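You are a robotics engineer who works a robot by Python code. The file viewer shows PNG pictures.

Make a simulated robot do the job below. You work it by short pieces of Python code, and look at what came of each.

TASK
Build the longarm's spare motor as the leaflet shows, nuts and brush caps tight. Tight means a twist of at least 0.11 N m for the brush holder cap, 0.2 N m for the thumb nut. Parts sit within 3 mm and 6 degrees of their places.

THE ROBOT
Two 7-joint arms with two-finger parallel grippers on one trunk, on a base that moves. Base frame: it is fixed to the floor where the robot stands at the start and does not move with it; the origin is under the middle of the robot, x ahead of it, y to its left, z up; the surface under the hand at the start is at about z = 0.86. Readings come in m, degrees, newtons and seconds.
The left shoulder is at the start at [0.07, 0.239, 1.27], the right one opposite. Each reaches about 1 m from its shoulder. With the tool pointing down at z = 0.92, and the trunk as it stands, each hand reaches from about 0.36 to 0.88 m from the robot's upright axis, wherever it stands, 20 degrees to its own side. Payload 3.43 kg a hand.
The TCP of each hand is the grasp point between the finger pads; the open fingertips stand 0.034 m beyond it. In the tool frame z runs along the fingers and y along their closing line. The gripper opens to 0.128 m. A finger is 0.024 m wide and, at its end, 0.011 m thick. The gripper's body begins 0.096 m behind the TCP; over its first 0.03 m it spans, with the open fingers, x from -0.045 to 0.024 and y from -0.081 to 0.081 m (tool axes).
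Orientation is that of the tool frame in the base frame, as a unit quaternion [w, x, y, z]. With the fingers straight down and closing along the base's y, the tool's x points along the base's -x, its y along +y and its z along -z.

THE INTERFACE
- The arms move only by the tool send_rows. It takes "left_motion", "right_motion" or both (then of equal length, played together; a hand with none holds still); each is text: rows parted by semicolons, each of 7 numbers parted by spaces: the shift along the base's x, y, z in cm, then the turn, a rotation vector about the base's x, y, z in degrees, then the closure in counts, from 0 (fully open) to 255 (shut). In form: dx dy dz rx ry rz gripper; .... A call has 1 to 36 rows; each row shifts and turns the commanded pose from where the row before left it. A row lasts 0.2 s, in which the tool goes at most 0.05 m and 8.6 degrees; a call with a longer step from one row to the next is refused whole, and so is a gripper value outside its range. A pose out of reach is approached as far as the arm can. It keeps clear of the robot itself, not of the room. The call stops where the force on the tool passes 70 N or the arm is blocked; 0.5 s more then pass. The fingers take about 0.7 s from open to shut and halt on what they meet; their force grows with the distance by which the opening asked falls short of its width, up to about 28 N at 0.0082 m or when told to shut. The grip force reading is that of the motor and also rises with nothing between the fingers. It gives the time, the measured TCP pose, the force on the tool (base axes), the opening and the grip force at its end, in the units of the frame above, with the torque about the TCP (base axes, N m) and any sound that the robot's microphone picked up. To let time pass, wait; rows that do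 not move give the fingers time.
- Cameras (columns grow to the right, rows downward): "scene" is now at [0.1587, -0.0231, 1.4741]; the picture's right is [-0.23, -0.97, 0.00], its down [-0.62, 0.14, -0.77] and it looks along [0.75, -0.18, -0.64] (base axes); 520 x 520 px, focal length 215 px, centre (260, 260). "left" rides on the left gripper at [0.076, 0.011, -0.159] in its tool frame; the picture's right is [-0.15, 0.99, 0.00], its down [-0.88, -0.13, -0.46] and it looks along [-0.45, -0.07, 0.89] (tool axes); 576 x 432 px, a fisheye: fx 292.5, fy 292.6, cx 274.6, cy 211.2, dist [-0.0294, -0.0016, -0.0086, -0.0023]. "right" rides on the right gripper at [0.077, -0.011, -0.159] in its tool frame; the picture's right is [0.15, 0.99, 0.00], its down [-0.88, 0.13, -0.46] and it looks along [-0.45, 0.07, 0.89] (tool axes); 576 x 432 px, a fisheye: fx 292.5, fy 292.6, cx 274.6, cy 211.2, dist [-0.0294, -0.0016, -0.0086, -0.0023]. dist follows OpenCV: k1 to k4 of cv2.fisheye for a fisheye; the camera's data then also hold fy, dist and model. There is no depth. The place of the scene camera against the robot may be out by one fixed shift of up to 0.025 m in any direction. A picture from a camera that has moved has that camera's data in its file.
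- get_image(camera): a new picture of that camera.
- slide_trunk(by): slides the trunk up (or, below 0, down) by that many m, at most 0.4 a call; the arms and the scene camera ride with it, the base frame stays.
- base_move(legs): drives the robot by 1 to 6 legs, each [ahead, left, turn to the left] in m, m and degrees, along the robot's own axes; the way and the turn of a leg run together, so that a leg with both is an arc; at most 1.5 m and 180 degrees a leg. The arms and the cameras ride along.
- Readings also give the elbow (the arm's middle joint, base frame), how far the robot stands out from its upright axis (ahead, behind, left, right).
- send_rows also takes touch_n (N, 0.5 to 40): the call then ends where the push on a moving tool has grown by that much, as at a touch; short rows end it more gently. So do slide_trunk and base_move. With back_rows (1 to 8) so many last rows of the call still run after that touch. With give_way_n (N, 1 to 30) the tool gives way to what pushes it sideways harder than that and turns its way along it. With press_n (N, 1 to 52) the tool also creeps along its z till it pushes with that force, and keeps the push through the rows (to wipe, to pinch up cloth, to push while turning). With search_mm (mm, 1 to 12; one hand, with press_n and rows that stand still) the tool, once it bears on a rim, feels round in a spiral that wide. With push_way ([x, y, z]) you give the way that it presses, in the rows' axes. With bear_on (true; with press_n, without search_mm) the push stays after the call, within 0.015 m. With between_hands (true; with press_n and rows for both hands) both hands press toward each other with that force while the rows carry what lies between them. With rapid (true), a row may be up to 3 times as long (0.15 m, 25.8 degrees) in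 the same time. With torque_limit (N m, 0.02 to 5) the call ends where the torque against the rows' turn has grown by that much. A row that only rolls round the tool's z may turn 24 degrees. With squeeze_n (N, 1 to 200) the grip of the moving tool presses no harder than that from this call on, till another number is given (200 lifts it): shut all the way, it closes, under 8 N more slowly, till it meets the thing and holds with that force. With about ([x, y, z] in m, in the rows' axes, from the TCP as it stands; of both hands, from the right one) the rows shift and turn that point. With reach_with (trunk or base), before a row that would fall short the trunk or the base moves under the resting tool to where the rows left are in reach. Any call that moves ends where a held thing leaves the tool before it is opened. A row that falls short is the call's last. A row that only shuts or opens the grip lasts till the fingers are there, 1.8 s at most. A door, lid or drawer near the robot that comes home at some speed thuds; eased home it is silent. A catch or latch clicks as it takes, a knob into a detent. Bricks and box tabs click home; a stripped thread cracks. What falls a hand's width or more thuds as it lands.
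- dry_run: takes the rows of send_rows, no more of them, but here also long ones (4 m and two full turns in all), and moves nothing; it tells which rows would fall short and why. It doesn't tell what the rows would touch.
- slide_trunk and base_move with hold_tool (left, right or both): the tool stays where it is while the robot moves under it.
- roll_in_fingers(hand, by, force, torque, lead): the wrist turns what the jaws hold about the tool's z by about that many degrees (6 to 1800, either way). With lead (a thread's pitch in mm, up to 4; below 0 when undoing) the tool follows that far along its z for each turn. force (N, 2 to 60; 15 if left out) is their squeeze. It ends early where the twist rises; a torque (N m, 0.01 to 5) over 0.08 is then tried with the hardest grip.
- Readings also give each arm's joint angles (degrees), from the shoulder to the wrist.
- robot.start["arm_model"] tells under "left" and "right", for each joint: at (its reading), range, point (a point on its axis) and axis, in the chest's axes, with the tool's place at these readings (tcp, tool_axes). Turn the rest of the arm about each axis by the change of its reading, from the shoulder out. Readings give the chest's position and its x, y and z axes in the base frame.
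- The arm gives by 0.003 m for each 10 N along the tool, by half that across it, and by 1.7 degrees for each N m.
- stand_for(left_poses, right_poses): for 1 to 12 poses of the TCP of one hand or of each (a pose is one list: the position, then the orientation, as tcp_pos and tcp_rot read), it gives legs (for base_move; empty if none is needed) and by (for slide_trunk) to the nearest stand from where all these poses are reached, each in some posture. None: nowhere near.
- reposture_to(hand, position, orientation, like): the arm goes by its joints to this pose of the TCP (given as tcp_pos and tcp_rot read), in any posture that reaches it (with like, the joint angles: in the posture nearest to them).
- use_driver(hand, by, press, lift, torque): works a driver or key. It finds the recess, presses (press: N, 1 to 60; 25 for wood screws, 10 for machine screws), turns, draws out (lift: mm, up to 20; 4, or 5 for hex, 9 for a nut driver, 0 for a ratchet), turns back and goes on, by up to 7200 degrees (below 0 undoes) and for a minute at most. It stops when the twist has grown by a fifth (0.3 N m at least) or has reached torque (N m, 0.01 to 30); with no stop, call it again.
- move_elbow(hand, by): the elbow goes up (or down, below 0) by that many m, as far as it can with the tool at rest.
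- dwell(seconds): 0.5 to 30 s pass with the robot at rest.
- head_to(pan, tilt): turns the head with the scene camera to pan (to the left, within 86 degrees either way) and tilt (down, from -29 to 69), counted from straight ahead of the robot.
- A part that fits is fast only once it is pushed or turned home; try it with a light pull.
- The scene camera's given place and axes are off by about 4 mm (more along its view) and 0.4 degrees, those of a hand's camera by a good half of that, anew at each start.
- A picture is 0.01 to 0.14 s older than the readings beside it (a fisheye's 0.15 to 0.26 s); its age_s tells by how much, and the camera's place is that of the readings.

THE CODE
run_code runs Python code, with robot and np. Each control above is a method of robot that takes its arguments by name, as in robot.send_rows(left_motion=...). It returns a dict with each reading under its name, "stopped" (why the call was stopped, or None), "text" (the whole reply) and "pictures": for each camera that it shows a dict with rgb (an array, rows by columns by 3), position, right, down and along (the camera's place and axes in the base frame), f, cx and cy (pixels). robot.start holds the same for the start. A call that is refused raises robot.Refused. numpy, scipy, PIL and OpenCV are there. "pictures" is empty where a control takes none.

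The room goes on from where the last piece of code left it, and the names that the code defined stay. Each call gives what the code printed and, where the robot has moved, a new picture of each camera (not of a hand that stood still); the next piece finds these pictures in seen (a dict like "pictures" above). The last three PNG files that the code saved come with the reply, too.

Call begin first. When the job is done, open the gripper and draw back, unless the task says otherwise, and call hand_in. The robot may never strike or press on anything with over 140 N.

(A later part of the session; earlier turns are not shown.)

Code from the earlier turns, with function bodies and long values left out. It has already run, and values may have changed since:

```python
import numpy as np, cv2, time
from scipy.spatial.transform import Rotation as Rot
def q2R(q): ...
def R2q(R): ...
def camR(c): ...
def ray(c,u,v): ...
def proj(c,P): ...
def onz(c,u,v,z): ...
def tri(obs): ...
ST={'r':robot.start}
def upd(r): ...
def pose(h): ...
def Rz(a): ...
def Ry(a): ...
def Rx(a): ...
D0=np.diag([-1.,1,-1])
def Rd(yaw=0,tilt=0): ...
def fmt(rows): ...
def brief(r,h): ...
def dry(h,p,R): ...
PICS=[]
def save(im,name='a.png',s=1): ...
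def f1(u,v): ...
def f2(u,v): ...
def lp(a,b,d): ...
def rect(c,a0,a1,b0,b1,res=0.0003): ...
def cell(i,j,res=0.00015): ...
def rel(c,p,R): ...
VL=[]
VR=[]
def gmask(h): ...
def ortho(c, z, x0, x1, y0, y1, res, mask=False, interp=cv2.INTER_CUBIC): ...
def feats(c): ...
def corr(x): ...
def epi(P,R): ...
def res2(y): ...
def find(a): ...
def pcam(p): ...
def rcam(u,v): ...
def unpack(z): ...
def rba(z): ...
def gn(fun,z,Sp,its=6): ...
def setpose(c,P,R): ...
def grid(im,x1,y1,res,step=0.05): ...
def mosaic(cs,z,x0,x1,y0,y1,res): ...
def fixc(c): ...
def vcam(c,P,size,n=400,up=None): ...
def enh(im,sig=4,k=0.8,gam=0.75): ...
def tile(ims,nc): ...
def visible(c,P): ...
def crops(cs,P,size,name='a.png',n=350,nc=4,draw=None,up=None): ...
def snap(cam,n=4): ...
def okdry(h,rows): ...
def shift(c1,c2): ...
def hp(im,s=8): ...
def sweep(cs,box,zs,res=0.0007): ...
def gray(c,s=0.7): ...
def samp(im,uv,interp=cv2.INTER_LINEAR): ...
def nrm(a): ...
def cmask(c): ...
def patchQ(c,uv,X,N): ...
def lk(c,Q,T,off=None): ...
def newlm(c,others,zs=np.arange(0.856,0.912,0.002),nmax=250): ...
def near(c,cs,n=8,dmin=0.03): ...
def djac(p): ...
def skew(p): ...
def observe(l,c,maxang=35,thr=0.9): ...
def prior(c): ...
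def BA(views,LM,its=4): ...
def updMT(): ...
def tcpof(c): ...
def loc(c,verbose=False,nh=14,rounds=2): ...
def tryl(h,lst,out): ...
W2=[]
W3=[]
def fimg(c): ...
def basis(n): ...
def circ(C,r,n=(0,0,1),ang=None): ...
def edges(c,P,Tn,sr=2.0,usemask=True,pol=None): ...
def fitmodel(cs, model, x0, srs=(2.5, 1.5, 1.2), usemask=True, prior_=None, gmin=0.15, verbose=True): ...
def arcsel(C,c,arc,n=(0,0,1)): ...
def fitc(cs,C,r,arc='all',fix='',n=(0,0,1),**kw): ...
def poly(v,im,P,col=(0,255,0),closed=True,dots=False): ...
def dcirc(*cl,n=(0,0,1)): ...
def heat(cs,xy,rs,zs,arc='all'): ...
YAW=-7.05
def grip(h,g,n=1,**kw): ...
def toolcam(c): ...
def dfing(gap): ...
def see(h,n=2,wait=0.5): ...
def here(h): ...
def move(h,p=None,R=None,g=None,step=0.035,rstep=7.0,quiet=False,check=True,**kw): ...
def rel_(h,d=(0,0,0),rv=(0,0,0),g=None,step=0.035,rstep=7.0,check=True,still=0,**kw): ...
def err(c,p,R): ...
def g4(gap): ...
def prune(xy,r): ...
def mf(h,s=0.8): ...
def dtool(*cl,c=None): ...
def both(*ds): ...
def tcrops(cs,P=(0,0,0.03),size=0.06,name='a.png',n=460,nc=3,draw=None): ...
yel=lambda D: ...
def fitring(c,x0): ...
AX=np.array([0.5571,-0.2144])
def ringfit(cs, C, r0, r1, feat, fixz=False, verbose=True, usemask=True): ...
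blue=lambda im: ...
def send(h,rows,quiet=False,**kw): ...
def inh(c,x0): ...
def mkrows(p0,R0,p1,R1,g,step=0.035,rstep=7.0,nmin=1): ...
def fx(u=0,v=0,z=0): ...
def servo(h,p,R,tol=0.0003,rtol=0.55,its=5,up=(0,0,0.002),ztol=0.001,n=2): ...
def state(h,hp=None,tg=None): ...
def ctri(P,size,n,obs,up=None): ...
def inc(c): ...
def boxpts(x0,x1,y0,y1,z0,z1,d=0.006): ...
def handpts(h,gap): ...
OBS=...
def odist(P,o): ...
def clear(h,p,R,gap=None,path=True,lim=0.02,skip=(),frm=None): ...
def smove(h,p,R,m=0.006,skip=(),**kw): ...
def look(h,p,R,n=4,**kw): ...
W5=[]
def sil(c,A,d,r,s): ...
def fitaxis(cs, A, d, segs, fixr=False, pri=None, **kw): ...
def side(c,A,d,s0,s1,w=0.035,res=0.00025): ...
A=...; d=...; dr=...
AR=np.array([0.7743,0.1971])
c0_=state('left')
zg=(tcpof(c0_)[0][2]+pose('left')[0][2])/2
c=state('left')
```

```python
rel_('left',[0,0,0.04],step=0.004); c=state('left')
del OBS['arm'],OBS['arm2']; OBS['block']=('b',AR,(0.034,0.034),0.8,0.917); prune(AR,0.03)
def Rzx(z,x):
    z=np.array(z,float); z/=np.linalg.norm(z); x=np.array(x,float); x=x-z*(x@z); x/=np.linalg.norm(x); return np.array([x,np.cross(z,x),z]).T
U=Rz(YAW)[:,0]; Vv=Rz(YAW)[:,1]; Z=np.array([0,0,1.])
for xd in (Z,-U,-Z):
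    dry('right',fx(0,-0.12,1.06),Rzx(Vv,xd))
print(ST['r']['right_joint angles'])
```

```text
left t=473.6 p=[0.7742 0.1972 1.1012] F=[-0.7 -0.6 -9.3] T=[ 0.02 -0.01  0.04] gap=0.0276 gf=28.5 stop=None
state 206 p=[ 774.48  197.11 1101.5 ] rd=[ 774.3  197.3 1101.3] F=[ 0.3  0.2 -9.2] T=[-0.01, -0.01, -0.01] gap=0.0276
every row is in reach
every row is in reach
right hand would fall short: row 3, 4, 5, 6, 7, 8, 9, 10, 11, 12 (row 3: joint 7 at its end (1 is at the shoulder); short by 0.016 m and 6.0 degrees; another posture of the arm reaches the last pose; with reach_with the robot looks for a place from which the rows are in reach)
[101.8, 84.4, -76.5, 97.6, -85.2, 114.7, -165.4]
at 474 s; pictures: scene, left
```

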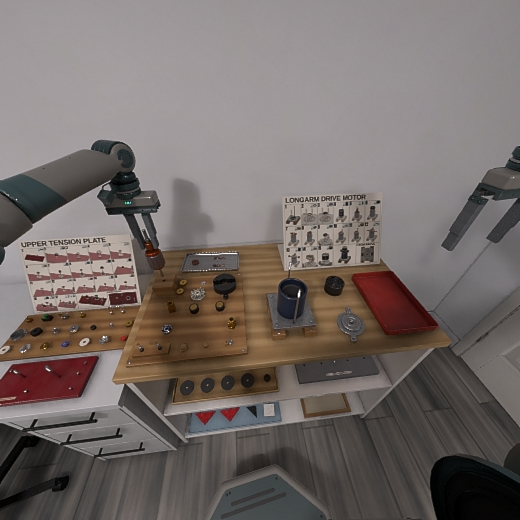

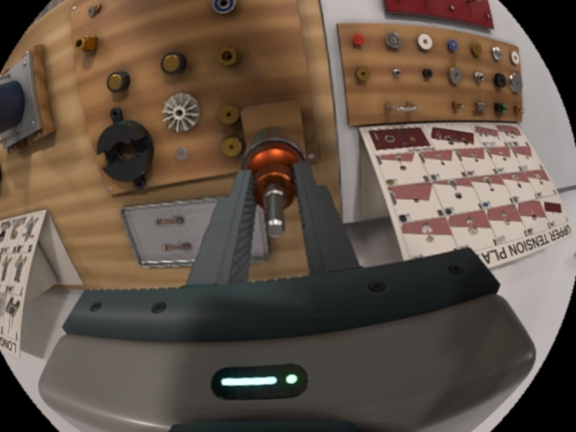

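```python
RS=Rzx(Vv,Z)
smove('right',fx(0,-0.2,1.08),RS); print(ST['r']['right_elbow'],ST['r']['right_joint angles'])
smove('right',fx(0,-0.14,1.03),RS)
move('left',[0.76,0.19,1.19],Rd(YAW),step=0.01)
move('left',fx(0,0.15,1.19),Rd(YAW),step=0.014)
cr=see('right',3); cl=see('left')
save(cr['rgb'][:300],'a.png',2.2)
```

```text
right t=479.3 p=[ 0.5307 -0.4121  1.0801] F=[ 0.4 -0.8 -0.2] T=[0.   0.01 0.  ] gap=0.1279 gf=0.1 stop=None
[0.192, -0.6486, 1.2253] [70.1, 77.0, -94.6, 83.2, 3.8, 77.3, -115.2]
right t=480.5 p=[ 0.5414 -0.3542  1.0311] F=[0.  0.3 0.5] T=[-0.03  0.02  0.  ] gap=0.1279 gf=0.0 stop=None
left t=483.1 p=[0.76   0.1899 1.1891] F=[ 0.  -0.1 -8.8] T=[0.   0.01 0.01] gap=0.0276 gf=27.8 stop=None
left t=488.5 p=[ 0.5767 -0.0664  1.1903] F=[-0.8  0.1 -9.2] T=[ 0.   -0.01 -0.01] gap=0.0276 gf=27.6 stop=None
at 490 s; pictures: scene, right, left, a.png
```

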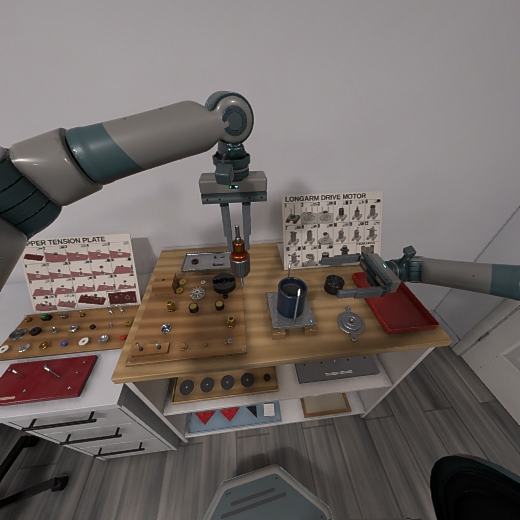

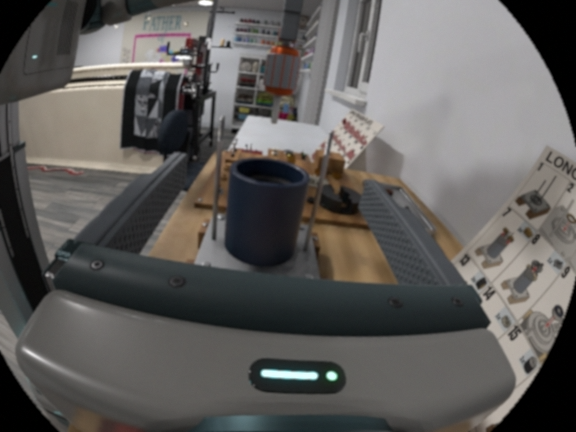

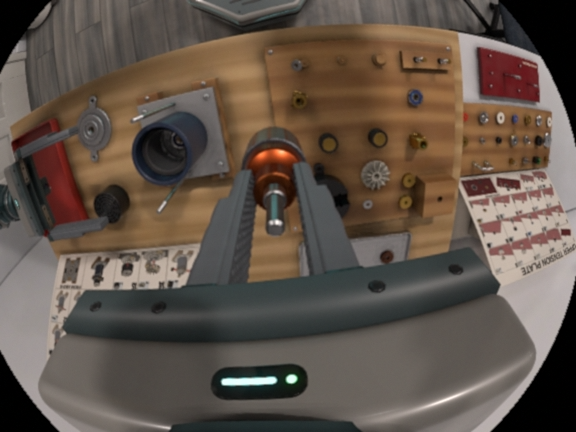

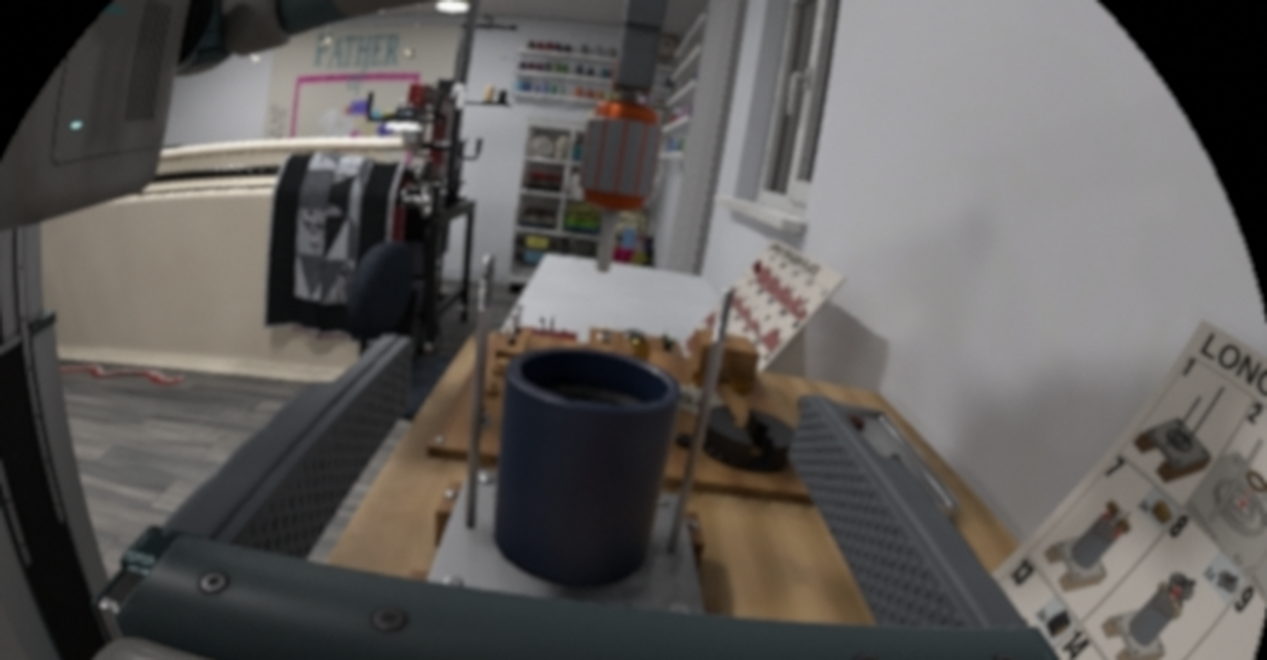

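```python
move('left',fx(0,0,1.185),Rd(YAW),step=0.01)
cl=servo('left',fx(0,0,1.178),Rd(YAW),its=3)
cr=see('right',4); print(cr['nloc'])
def sidefit(c,A,segs,**kw):
    # only the offset and lean across the view
    v=c['position']-A; w=np.cross(Z,v); w/=np.linalg.norm(w); pri=[0.02 if abs(w[0])>0.7 else 1e-6,0.02 if abs(w[1])>0.7 else 1e-6]*2
    return fitaxis([c],A,Z,segs,pri=pri,**kw)
Ac,dc,drc=sidefit(cr,fx(0,0,1.0),[(0.0438,-0.085,-0.008)]); print('can',Ac,np.degrees(dc[:2]))
Aa,da,dra=sidefit(cr,fx(0,0,1.015),[(0.0256,0.058,0.1),(0.0047,0.002,0.025)]); print('arm',Aa,np.degrees(da[:2]))
crops([cr],fx(0,0,1.04),0.25,n=900,draw=both(drc,dra),up=Z)
save(side(cr,Aa,da,-0.03,0.15,res=0.0002),'b.png')
```

```text
left t=493.6 p=[ 0.5562 -0.2153  1.1845] F=[ 0.2  0.1 -9.7] T=[ 0.   -0.01  0.01] gap=0.0276 gf=28.0 stop=None
  servo 209 383 [-0.18  0.89 -6.39] [-0.07  0.06 -0.04]
  servo 210 383 [ 0.09 -0.49 -0.42] [-0.11  0.02 -0.03]
  servo 211 395 [0.42 0.35 0.31] [-0.06  0.1  -0.03]
  servo 212 381 [-0.09 -0.12 -0.08] [-0.01  0.11 -0.04]
4
fit [-0.23  0.   -0.26  0.   42.91] n 121 / 130 med 0.13
can [ 0.5569 -0.2144  1.    ] [-0.1468  0.    ]
fit [-0.59  0.    0.81  0.   24.83  4.49] n 112 / 112 med 0.11
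arm [ 0.5565 -0.2144  1.015 ] [0.4651 0.    ]
at 499 s; pictures: scene, left, a.png, b.png
```

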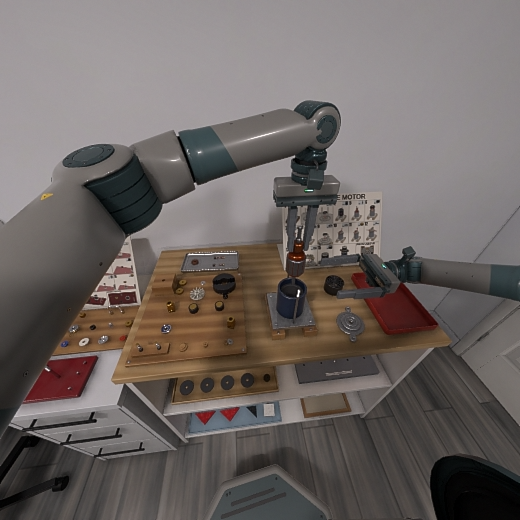

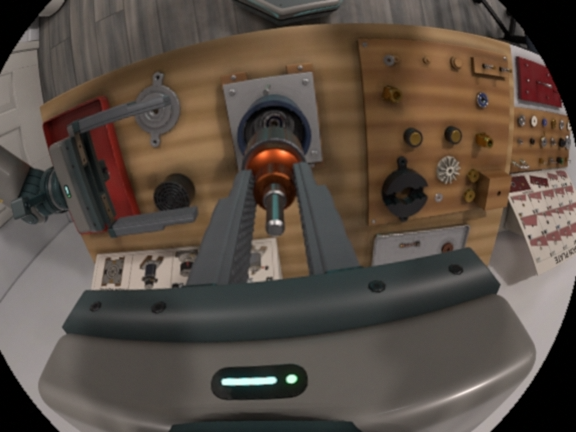

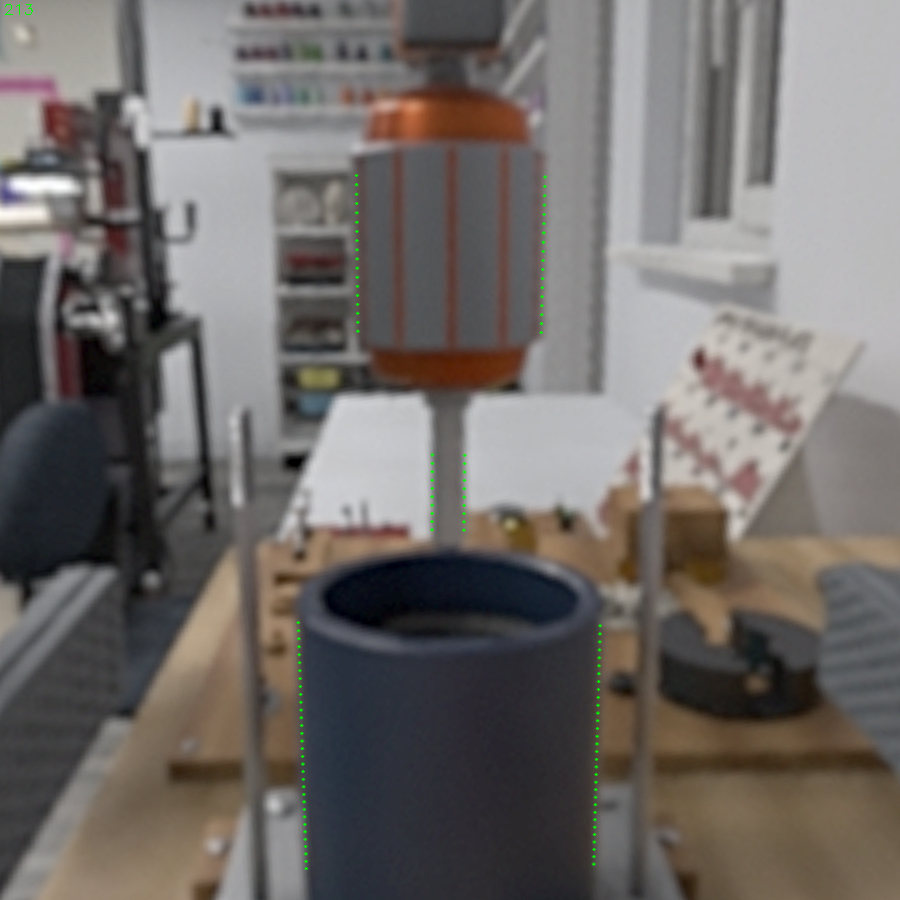

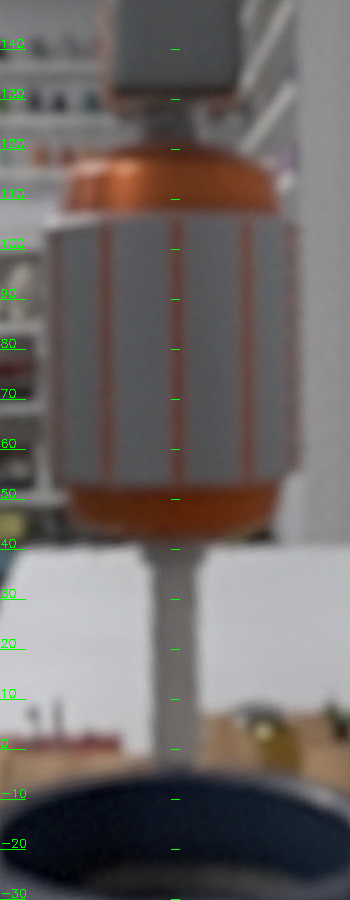

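```python
move('left',fx(0.0004,0,1.096),Rd(YAW),step=0.006,touch_n=4)
cl=servo('left',fx(0.0004,0,1.092),Rd(YAW),its=3)
state('left')
r=rel_('left',[0,0,-0.02],step=0.0015,touch_n=5.0)
c=state('left')
```

```text
left t=502.8 p=[ 0.5561 -0.2148  1.0955] F=[ 0.4 -0.4 -8.7] T=[-0.04  0.    0.03] gap=0.0275 gf=28.0 stop=None
  servo 214 491 [ 0.83  0.09 -3.46] [-0.07  0.02 -0.05]
  servo 215 494 [ 0.24 -0.46 -0.3 ] [-0.06  0.01 -0.05]
  servo 216 507 [-0.01 -0.35  0.4 ] [-0.07  0.07 -0.05]
  servo 217 497 [0.13 0.07 0.44] [-0.08  0.06 -0.05]
state 218 p=[ 557.36 -214.44 1091.61] rd=[ 557.1 -214.9 1090.2] F=[ 0.2  0.  -9.2] T=[0.03, 0.0, 0.03] gap=0.0275
left t=511.3 p=[ 0.5581 -0.2149  1.0726] F=[ 0.6  0.3 -9.3] T=[-0.01  0.    0.01] gap=0.0275 gf=28.1 stop=None
state 219 p=[ 557.97 -213.75 1072.46] rd=[ 557.8 -214.6 1072.3] F=[-0.1 -0.  -9.6] T=[0.0, 0.0, -0.01] gap=0.0275
at 512 s; pictures: scene, left
```

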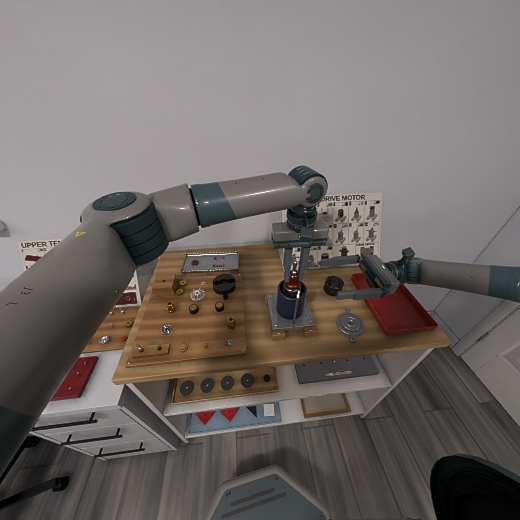

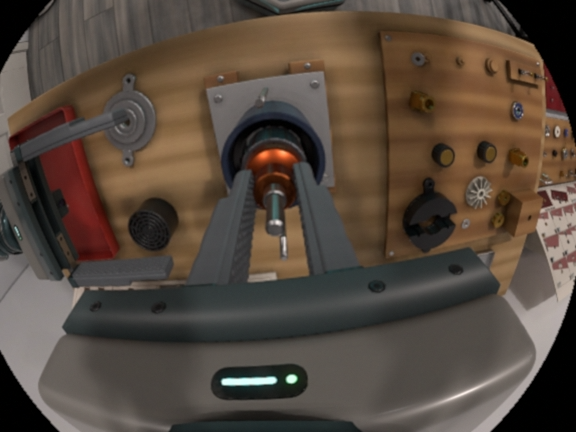

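```python
r=rel_('left',[0,0,-0.028],step=0.002,touch_n=6.0)
c=state('left')
if not r['stopped']:
    r=rel_('left',[0,0,-0.014],step=0.001,touch_n=8.0); c=state('left')
```

```text
left t=515.3 p=[ 0.5591 -0.2137  1.0442] F=[-0.3 -0.1 -9. ] T=[0.02 0.11 0.01] gap=0.0275 gf=28.3 stop=None
state 220 p=[ 558.34 -214.28 1044.6 ] rd=[ 558.9 -213.6 1043.8] F=[-0.1  0.1 -9.2] T=[0.02, -0.04, 0.0] gap=0.0275
left t=519.0 p=[ 0.5581 -0.2145  1.0382] F=[-0.7 -0.7 -6.7] T=[0.03 0.05 0.01] gap=0.0275 gf=27.7 stop=stopped in row 12 (left hand): the force on the tool changed by as much as was asked; the commanded pose no
state 221 p=[ 558.31 -214.03 1037.78] rd=[ 558.2 -214.4 1038.2] F=[-0.5  0.  -7.4] T=[-0.01, 0.05, 0.0] gap=0.0275
at 520 s; pictures: scene, right, left
```

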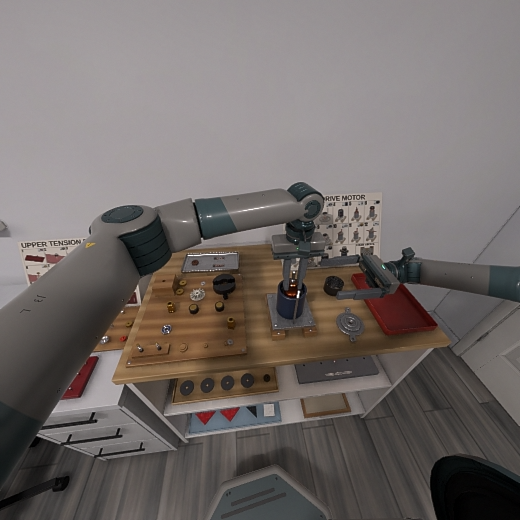

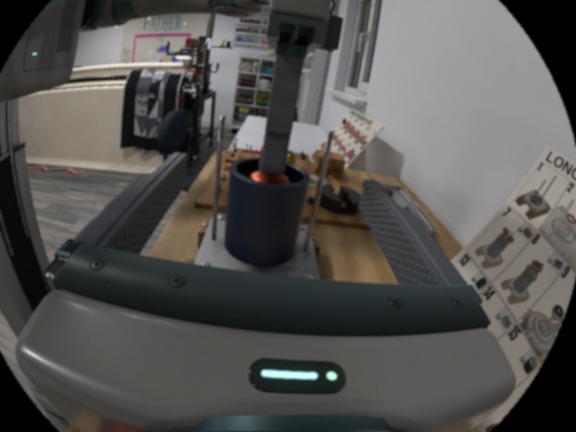

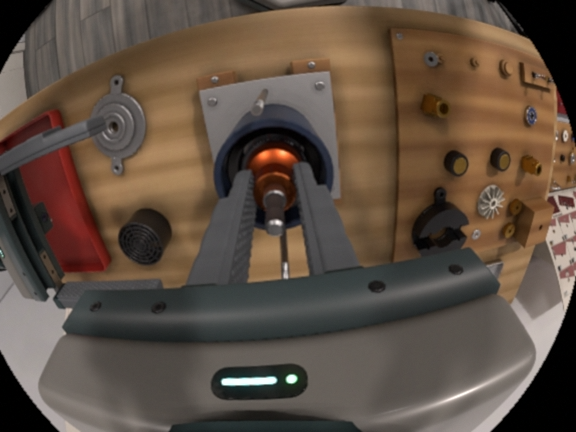

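```python
r=rel_('left',[-0.0008,0,-0.005],step=0.001); state('left')
r=rel_('left',[0,0,0.002],step=0.001)
r=grip('left',g4(0.05),3)
rel_('left',[0,0,0.085],step=0.012)
OBS['arm']=('c',AX,0.016,0.9,1.026); OBS['arm2']=('c',AX,0.007,0.9,1.071)
cs=[see('left',3),look('left',fx(0.06,0,1.125),Rd(YAW)),look('left',fx(-0.02,0,1.12),Rd(YAW,25)),look('left',fx(0,0.06,1.12),Rd(YAW-60,20))]
cr=see('right',4)
st=fitc(cs,[*AX,1.069],0.0045,srs=(4,2.5,1.5,1.2))
Aa,da,dra=fitaxis(cs[2:]+[cr],fx(0,0,1.02),Z,[(0.0134,-0.012,0.002),(0.0047,0.02,0.045)]); print(Aa,np.degrees(da[:2]))
crops(cs+[cr],fx(0,0,1.03),0.14,n=460,nc=3,draw=both(dcirc(st),dra))
```

```text
left t=521.1 p=[ 0.5566 -0.2134  1.0375] F=[ 1.6 -0.1  2.9] T=[ 0.01 -0.1   0.01] gap=0.0275 gf=28.4 stop=None
state 222 p=[ 557.49 -214.08 1037.69] rd=[ 556.6 -213.4 1037.5] F=[1.1 0.4 4.1] T=[0.07, -0.14, -0.02] gap=0.0275
left t=522.4 p=[ 0.5565 -0.2134  1.0375] F=[1.7 0.5 1.6] T=[ 0.01 -0.11 -0.02] gap=0.0275 gf=28.0 stop=None
left t=524.2 p=[ 0.5566 -0.2145  1.0374] F=[ 0.1 -0.9  0.4] T=[-0.01  0.01  0.02] gap=0.0504 gf=0.0 stop=None
left t=526.3 p=[ 0.5571 -0.2133  1.1204] F=[-0.1 -0.5  0.4] T=[ 0.01 -0.01  0.01] gap=0.0504 gf=0.0 stop=None
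fit [ 557.51 -214.17 1068.39    5.36] n 254 / 288 med 0.2
fit [ 0.16  0.45 -3.06  0.58 13.9   4.64] n 140 / 198 med 0.18
[ 0.5573 -0.214   1.02  ] [-1.75   0.334]
Traceback (most recent call last):
  File "code16", line 38, in crops
    if draw: draw(v,im)
             ~~~~^^^^^^
  File "code30", line 10, in d
    for f in ds: f(v,im)
                 ~^^^^^^
  File "code54", line 15, in dr
    poly(v,im,model(x,v)[0][::2],dots=True)
    ~~~~^^^^^^^^^^^^^^^^^^^^^^^^^^^^^^^^^^^
  File "code24", line 46, in poly
    for q in u: cv2.circle(im,tuple(np.round(q*16).astype(int).tolist()),14,col,-1,cv2.LINE_AA,4)
                ~~~~~~~~~~^^^^^^^^^^^^^^^^^^^^^^^^^^^^^^^^^^^^^^^^^^^^^^^^^^^^^^^^^^^^^^^^^^^^^^^
cv2.error: OpenCV(4.12.0) :-1: error: (-5:Bad argument) in function 'circle'
> Overload resolution failed:
>  - Can't parse 'center'. Sequence item with index 0 has a wrong type
>  - Can't parse 'center'. Sequence item with index 0 has a wrong type
at 535 s; pictures: scene, right, left
```

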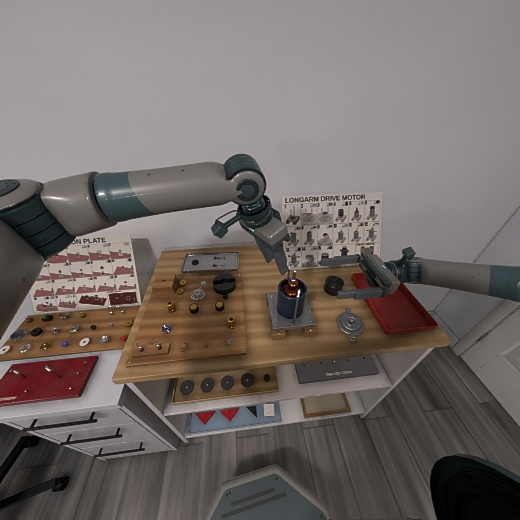

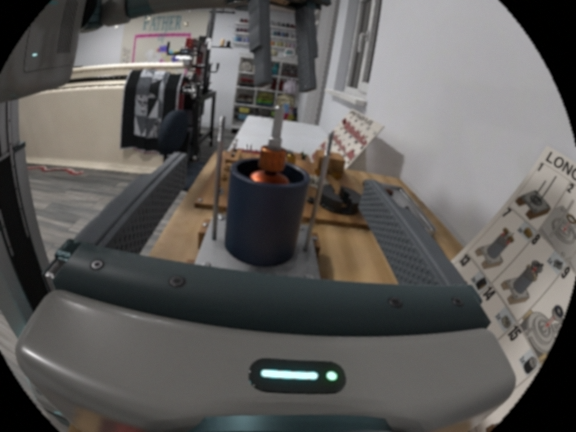

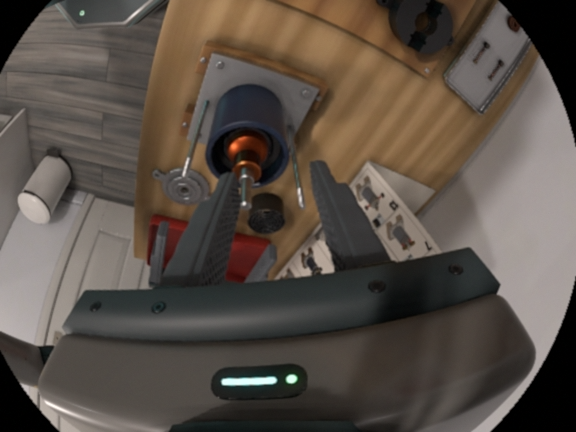

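```python
def poly(v,im,P,col=(0,255,0),closed=True,dots=False):
    u=proj(v,np.asarray(P,float)); u=u[np.isfinite(u).all(1)&(np.abs(u).max(1)<1e4)]
    if dots:
        for q in u: cv2.circle(im,tuple(np.round(q*16).astype(int).tolist()),14,col,-1,cv2.LINE_AA,4)
    elif len(u)>1: cv2.polylines(im,[np.round(u*16).astype(np.int32)],closed,col,1,cv2.LINE_AA,4)
RV=W3+[PICS[i] for i in (189,190,191,122,123)]+cs
rN=fitc(RV,fx(-0.057,0,1.050),0.003); rF=fitc(RV,fx(0.057,0,1.050),0.003)
print((rN+rF)/2,np.linalg.norm((rF-rN)[:2]),np.degrees(np.arctan2(*(rF-rN)[1::-1])))
crops(RV,rN[:3],0.02,'a.png',n=230,nc=6,draw=dcirc(rN)); crops(RV,rF[:3],0.02,'b.png',n=230,nc=6,draw=dcirc(rF))
heat(W2[:5]+VL[:13],(0.7355,-0.020),np.arange(0.012,0.048,0.00025),np.arange(0.865,0.92,0.0005))
save(np.hstack([grid(ortho(W2[2],0.90,0.66,0.81,-0.075,0.035,0.00016),0.81,0.035,0.00016,0.01),grid(ortho(W2[2],0.88,0.66,0.81,-0.075,0.035,0.00016),0.81,0.035,0.00016,0.01)]),'c.png')
```

```text
fit [ 501.1  -207.5  1049.22    2.98] n 482 / 864 med 0.43
fit [ 615.23 -222.05 1048.12    2.62] n 401 / 648 med 0.24
[ 0.5582 -0.2148  1.0487  0.0028] 0.11505274587021722 -7.262725125138245
[(17.8, 896.0, 0.38), (44.3, 894.5, 0.31), (46.5, 873.0, 0.29), (44.5, 868.5, 0.26), (13.3, 883.5, 0.22), (12.0, 903.0, 0.12)]
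at 535 s; pictures: a.png, b.png, c.png
```

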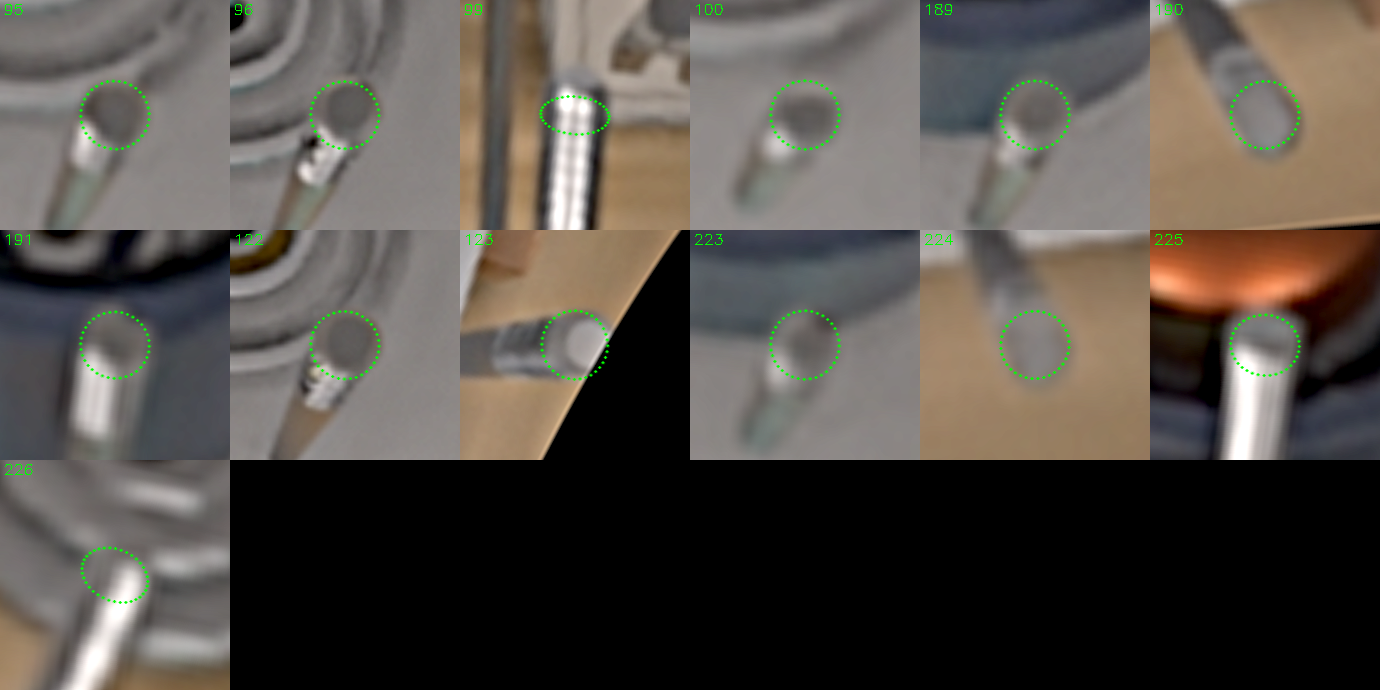

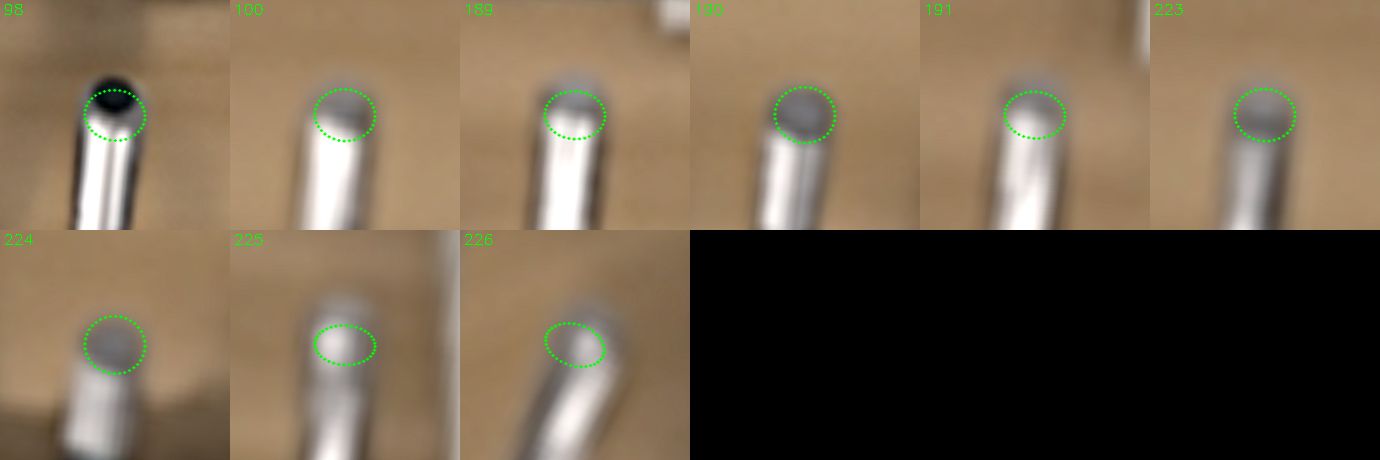

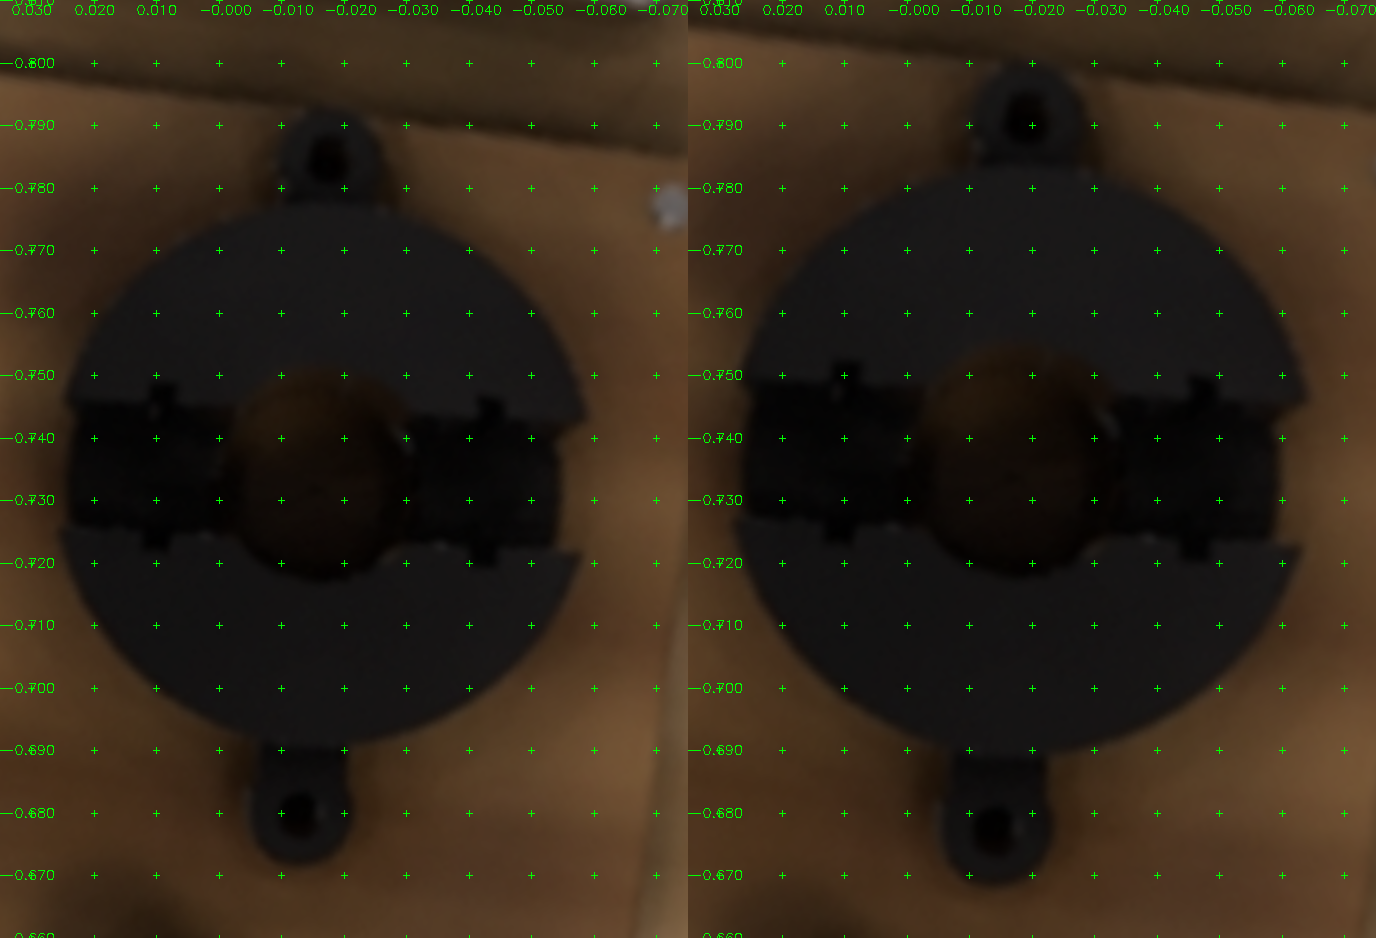

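```python
RV2=VL[12:]+VR[:11]+W3+[PICS[226]]
for s in (-1,1):
    A_,d_,_=fitaxis(RV2,fx(s*0.057,0,1.03),Z,[(0.003,-0.02,0.015)],pri=[0.02,0.02,1e-6,1e-6]); print(A_,(A_-fx(0,0,1.03))@Rz(YAW)*1000)
rN=fitc([PICS[i] for i in (95,96,122,123,189,190,191)],fx(-0.057,0,1.051),0.0022,srs=(2.5,1.5,1.2))
print((rN[:3]-fx(0,0,1.05))@Rz(YAW)*1000)
def ringmodel(x,c,xr=None,parts='tsh'):
    # x: cx,cy,ztop,yaw/10,R,slot half width,ear z,hole r,ear r
    Rm=Rz(np.degrees(x[3]*10)); P=[];T=[]
    a=np.radians(np.r_[np.arange(-70,71,4),np.arange(110,251,4)]); a=a[np.abs(np.sin(a))>0.25]
    e=np.stack([np.cos(a),np.sin(a),0*a],1); t=np.stack([-np.sin(a),np.cos(a),0*a],1)
    cc=(c['position']-np.r_[(x if xr is None else xr)[:3]])@Rm; k=(e[:,:2]@cc[:2])<0.044
    P.append(e[k]*x[4]+[0,0,x[2]]);T.append(t[k])
    s=np.r_[np.arange(0.017,0.0225,0.001),np.arange(0.031,0.041,0.001)]; s=np.r_[s,-s]
    for k in (-1,1): P.append(np.stack([0*s+k*x[5],s,0*s+x[2]],1));T.append(np.tile([0,1.,0],(len(s),1)))
    a=np.radians(np.arange(0,360,15)); e=np.stack([np.cos(a),np.sin(a),0*a],1); t=np.stack([-np.sin(a),np.cos(a),0*a],1)
    for k in (-1,1):
        if k*cc[0]/cc[2]>-0.25:
            P.append(e*x[7]+[k*0.057,0,x[6]]);T.append(t)
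            m=e[:,0]*k>-0.1; P.append(e[m]*x[8]+[k*0.057,0,x[6]]);T.append(t[m])
    return np.vstack(P)@Rm.T+[x[0],x[1],0],np.vstack(T)@Rm.T
GV=W2[:3]+VL[2:5]+VL[10:11]+W5[5:]
xr_=fitmodel(GV,ringmodel,[0.7345,-0.0167,0.897,np.radians(-2.6)/10,0.044,0.0105,0.878,0.0037,0.009]); print(np.degrees(xr_[3]*10))
crops(W2[:3],xr_[:3]-[0,0,0.01],0.14,n=560,nc=3,draw=lambda v,im:poly(v,im,ringmodel(xr_,v)[0],dots=True))
```

```text
fit [ 0.19 -0.32  0.    0.    2.63] n 920 / 1440 med 0.3
[ 0.5007 -0.2077  1.03  ] [-56.7685  -0.293    0.    ]
fit [-1.27  0.75  0.   -0.    1.83] n 1047 / 1440 med 0.31
[ 0.6124 -0.2207  1.03  ] [55.6475  0.5839  0.    ]
fit [ 500.87 -207.99 1050.26    2.57] n 281 / 432 med 0.35
[-56.5876  -0.5412   0.2559]
Traceback (most recent call last):
  File "code63", line 23, in <module>
    xr_=fitmodel(GV,ringmodel,[0.7345,-0.0167,0.897,np.radians(-2.6)/10,0.044,0.0105,0.878,0.0037,0.009]); print(np.degrees(xr_[3]*10))
  File "code24", line 31, in fitmodel
    s=least_squares(f,x,loss='cauchy',f_scale=0.3,x_scale=0.001); x=s.x
  File "code24", line 29, in f
    r=np.concatenate([((proj(c,model(y,c,x)[0])-ue)*nn).sum(1)*w for c,(ue,nn,w) in zip(cs,E)])
                        ~~~~~~~~~~~~~~~~~~~~~~~^~~
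ValueError: operands could not be broadcast together with shapes (135,2) (136,2)
at 535 s; pictures: none, as the robot has not moved
```

```python
def platemodel(x,c,xr=None):
    Rm=Rz(np.degrees(x[3]*10)); P=[];T=[]; s=np.arange(-0.06,0.0601,0.003)
    for k in (-1,1):
        P.append(np.stack([0*s+k*x[4],s,0*s+x[2]],1));T.append(np.tile([0,1.,0],(len(s),1)))
        P.append(np.stack([s,0*s+k*x[5],0*s+x[2]],1));T.append(np.tile([1.,0,0],(len(s),1)))
    return np.vstack(P)@Rm.T+[x[0],x[1],0],np.vstack(T)@Rm.T
xp=fitmodel(W3[:4]+W3[5:6]+[VL[14],VL[15],VL[16],VR[2],VR[4]],platemodel,[*AX,0.902,np.radians(-7.1)/10,0.0705,0.0665]); print(np.degrees(xp[3]*10))
def ringmodel(x,c,xr=None):
    xr=x if xr is None else xr
    Rm=Rz(np.degrees(x[3]*10)); P=[];T=[]
    a=np.radians(np.r_[np.arange(-70,71,4),np.arange(110,251,4)])
    e=np.stack([np.cos(a),np.sin(a),0*a],1); t=np.stack([-np.sin(a),np.cos(a),0*a],1)
    cc=(c['position']-xr[:3])@Rz(np.degrees(xr[3]*10)); k=((e[:,:2]@cc[:2])<0.044)&(np.abs(e[:,1])>0.25)
    P.append(e[k]*x[4]+[0,0,x[2]]);T.append(t[k])
    s=np.r_[np.arange(0.017,0.0225,0.001),np.arange(0.031,0.041,0.001)]; s=np.r_[s,-s]
    for k in (-1,1): P.append(np.stack([0*s+k*x[5],s,0*s+x[2]],1));T.append(np.tile([0,1.,0],(len(s),1)))
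    a=np.radians(np.arange(0,360,15)); e=np.stack([np.cos(a),np.sin(a),0*a],1); t=np.stack([-np.sin(a),np.cos(a),0*a],1)
    for k in (-1,1):
        if k*cc[0]/abs(cc[2])>-0.25:
            P.append(e*x[7]+[k*0.057,0,x[6]]);T.append(t)
            m=e[:,0]*k>-0.1; P.append(e[m]*x[8]+[k*0.057,0,x[6]]);T.append(t[m])
    return np.vstack(P)@Rm.T+[x[0],x[1],0],np.vstack(T)@Rm.T
xr_=fitmodel(GV,ringmodel,[0.7345,-0.0167,0.897,np.radians(-2.6)/10,0.044,0.0105,0.878,0.0037,0.009]); print(np.degrees(xr_[3]*10))
crops(W2[:3],xr_[:3]-[0,0,0.01],0.14,n=560,nc=3,draw=lambda v,im:poly(v,im,ringmodel(xr_,v)[0],dots=True))
```

```text
fit [ 557.31 -214.58  900.79  -12.23   70.47   66.25] n 1576 / 1640 med 0.14
-7.005258392474745
fit [734.25 -16.73 898.59  -4.49  43.52   9.85 878.71   2.79   9.2 ] n 1263 / 1404 med 0.21
-2.574356577910752
at 535 s; pictures: a.png
```

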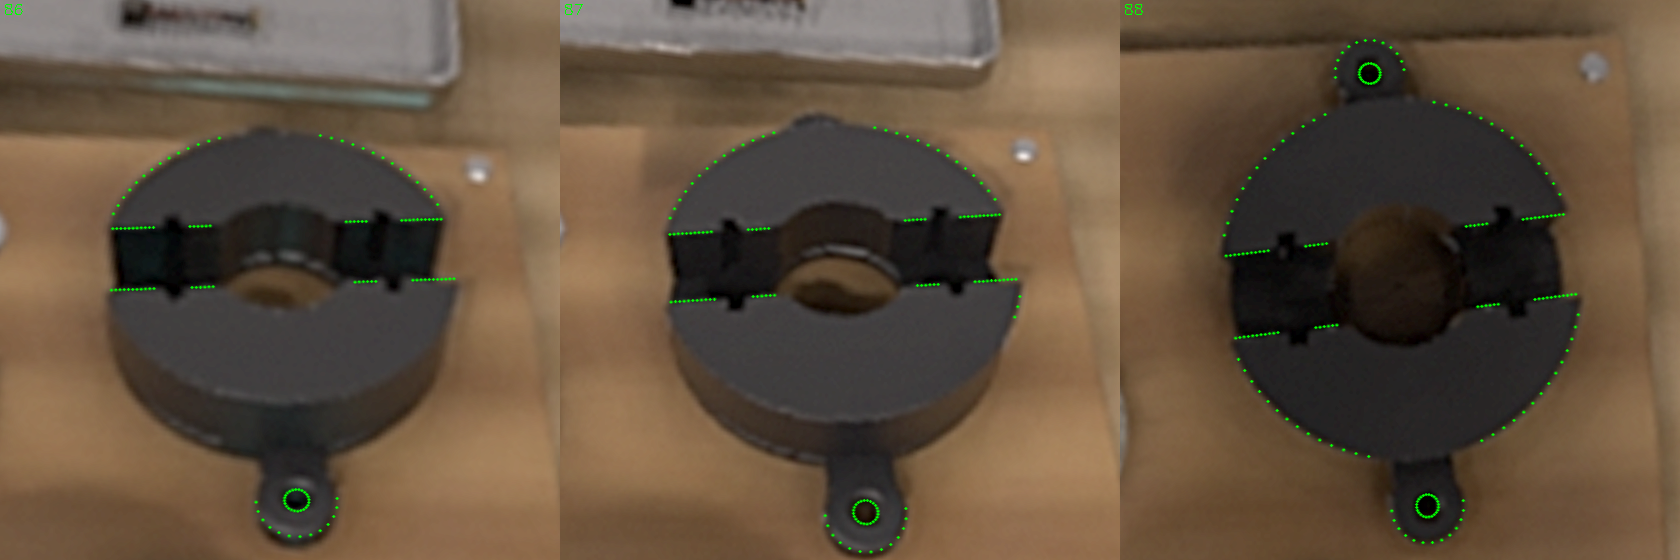

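```python
YAW=-7.0; U=Rz(YAW)[:,0]; Vv=Rz(YAW)[:,1]; AX=np.array([0.5572,-0.2145])
RG=xr_[:2].copy(); ry=np.degrees(xr_[3]*10); DY=-30
smove('left',fx(0,0.12,1.13),Rd(YAW-30))
smove('left',[*RG,1.0],Rd(ry+DY),g=g4(0.104))
move('left',[*RG,0.95],Rd(ry+DY),step=0.015)
c=servo('left',[*RG,0.945],Rd(ry+DY),tol=0.0006,its=2)
move('left',[*RG,0.917],Rd(ry+DY),step=0.007,touch_n=4)
c=servo('left',[*RG,0.914],Rd(ry+DY),tol=0.0005,its=2)
r=grip('left',255,3,squeeze_n=20)
c0_=state('left'); zg=(tcpof(c0_)[0][2]+pose('left')[0][2])/2; print(zg)
rel_('left',[0,0,0.015],step=0.003); c=state('left')
def flipcam(c):
    # camera in a frame fixed to the tool, z up (tool turned by D0)
    v=toolcam(c)
    for k in ('position','right','down','along'): v[k]=D0@v[k]
    v['mask']=np.full((432,576),255,np.uint8); return v
def fmask(c,gap):
    v=toolcam(c); m=np.full((432,576),255,np.uint8); m[275:]=0
    for s in (-1,1):
        for b in (boxpts(-.0125,.0125,gap/2,gap/2+.0115,-0.005,.0345),boxpts(-.0125,.0125,gap/2,gap/2+.02,-0.096,-0.004)):
            cv2.fillConvexPoly(m,cv2.convexHull(np.round(proj(v,b*[1,s,1])).astype(np.int32)),0)
    return cv2.erode(m,np.ones((3,3),np.uint8))
def hcam(c):
    v=flipcam(c); v['mask']=fmask(c,ST['r'][c['cam']+'_finger_gap']); return v
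def inring(c,x0):
    x=fitmodel([hcam(c)],ringmodel,x0,prior_=[0.02,0.02,1e-6,0.02,1e-6,1e-6,1e-6,0.001,0.001]); print('   yaw',np.degrees(x[3]*10)); return x
x0=xr_.copy(); x0[:2]=0; x0[2]-=zg; x0[6]-=zg; x0[3]=np.radians(-DY)/10
hr=inring(c0_,x0); hr=inring(c,hr)
crops([hcam(c)],[0,0,-0.02],0.16,n=800,draw=lambda v,im:poly(v,im,ringmodel(hr,v)[0],dots=True))
```

```text
left t=537.0 p=[ 0.5712 -0.096   1.1296] F=[-0.3 -0.1 -0.1] T=[ 0.02 -0.01 -0.01] gap=0.0504 gf=0.0 stop=None
left t=539.5 p=[ 0.7341 -0.0169  1.001 ] F=[-0.2  0.   0.3] T=[0.04 0.02 0.  ] gap=0.1039 gf=0.1 stop=None
left t=541.1 p=[ 0.7352 -0.0159  0.9495] F=[ 0.  -0.1 -1.1] T=[-0.01 -0.02  0.  ] gap=0.1039 gf=0.1 stop=None
  servo 228 214 [-0.24 -0.74 -4.15] [ 0.02 -0.08 -0.25]
  servo 229 202 [ 0.49  0.22 -0.12] [ 0.04 -0.14 -0.27]
left t=544.7 p=[ 0.735  -0.0181  0.9178] F=[-0.1  0.3 -0.2] T=[0. 0. 0.] gap=0.1039 gf=0.0 stop=None
  servo 230 146 [-0.77  0.6  -3.19] [-0.04 -0.1  -0.26]
  servo 231 148 [ 0.47 -0.43  0.39] [-0.   -0.12 -0.28]
  servo 232 146 [-0.36  0.12 -0.84] [ 0.04 -0.08 -0.26]
left t=549.7 p=[ 0.7345 -0.0174  0.9146] F=[-0.4 -0.9  1. ] T=[-0.02 -0.11  0.01] gap=0.0871 gf=17.1 stop=None
state 233 p=[734.17 -16.66 914.35] rd=[734.3 -17.3 914.6] F=[-0.1 -0.   0.7] T=[-0.02, -0.14, 0.0] gap=0.0871
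0.914473223187901
left t=552.1 p=[ 0.7345 -0.0176  0.929 ] F=[-0.3 -0.1 -1.5] T=[-0.01 -0.02  0.  ] gap=0.0871 gf=16.1 stop=None
state 234 p=[734.   -16.68 928.71] rd=[734.5 -17.1 928.9] F=[ 0.2 -0.2 -1.4] T=[0.0, -0.04, 0.01] gap=0.0871
fit [  0.33   0.01 -15.88  52.13  43.52   9.85 -35.76   3.33   9.36] n 109 / 147 med 0.24
   yaw 29.869229027746623
fit [  0.18   0.2  -15.88  51.59  43.52   9.85 -35.76   3.03   9.7 ] n 122 / 147 med 0.25
   yaw 29.559411852604853
at 553 s; pictures: scene, left, a.png
```

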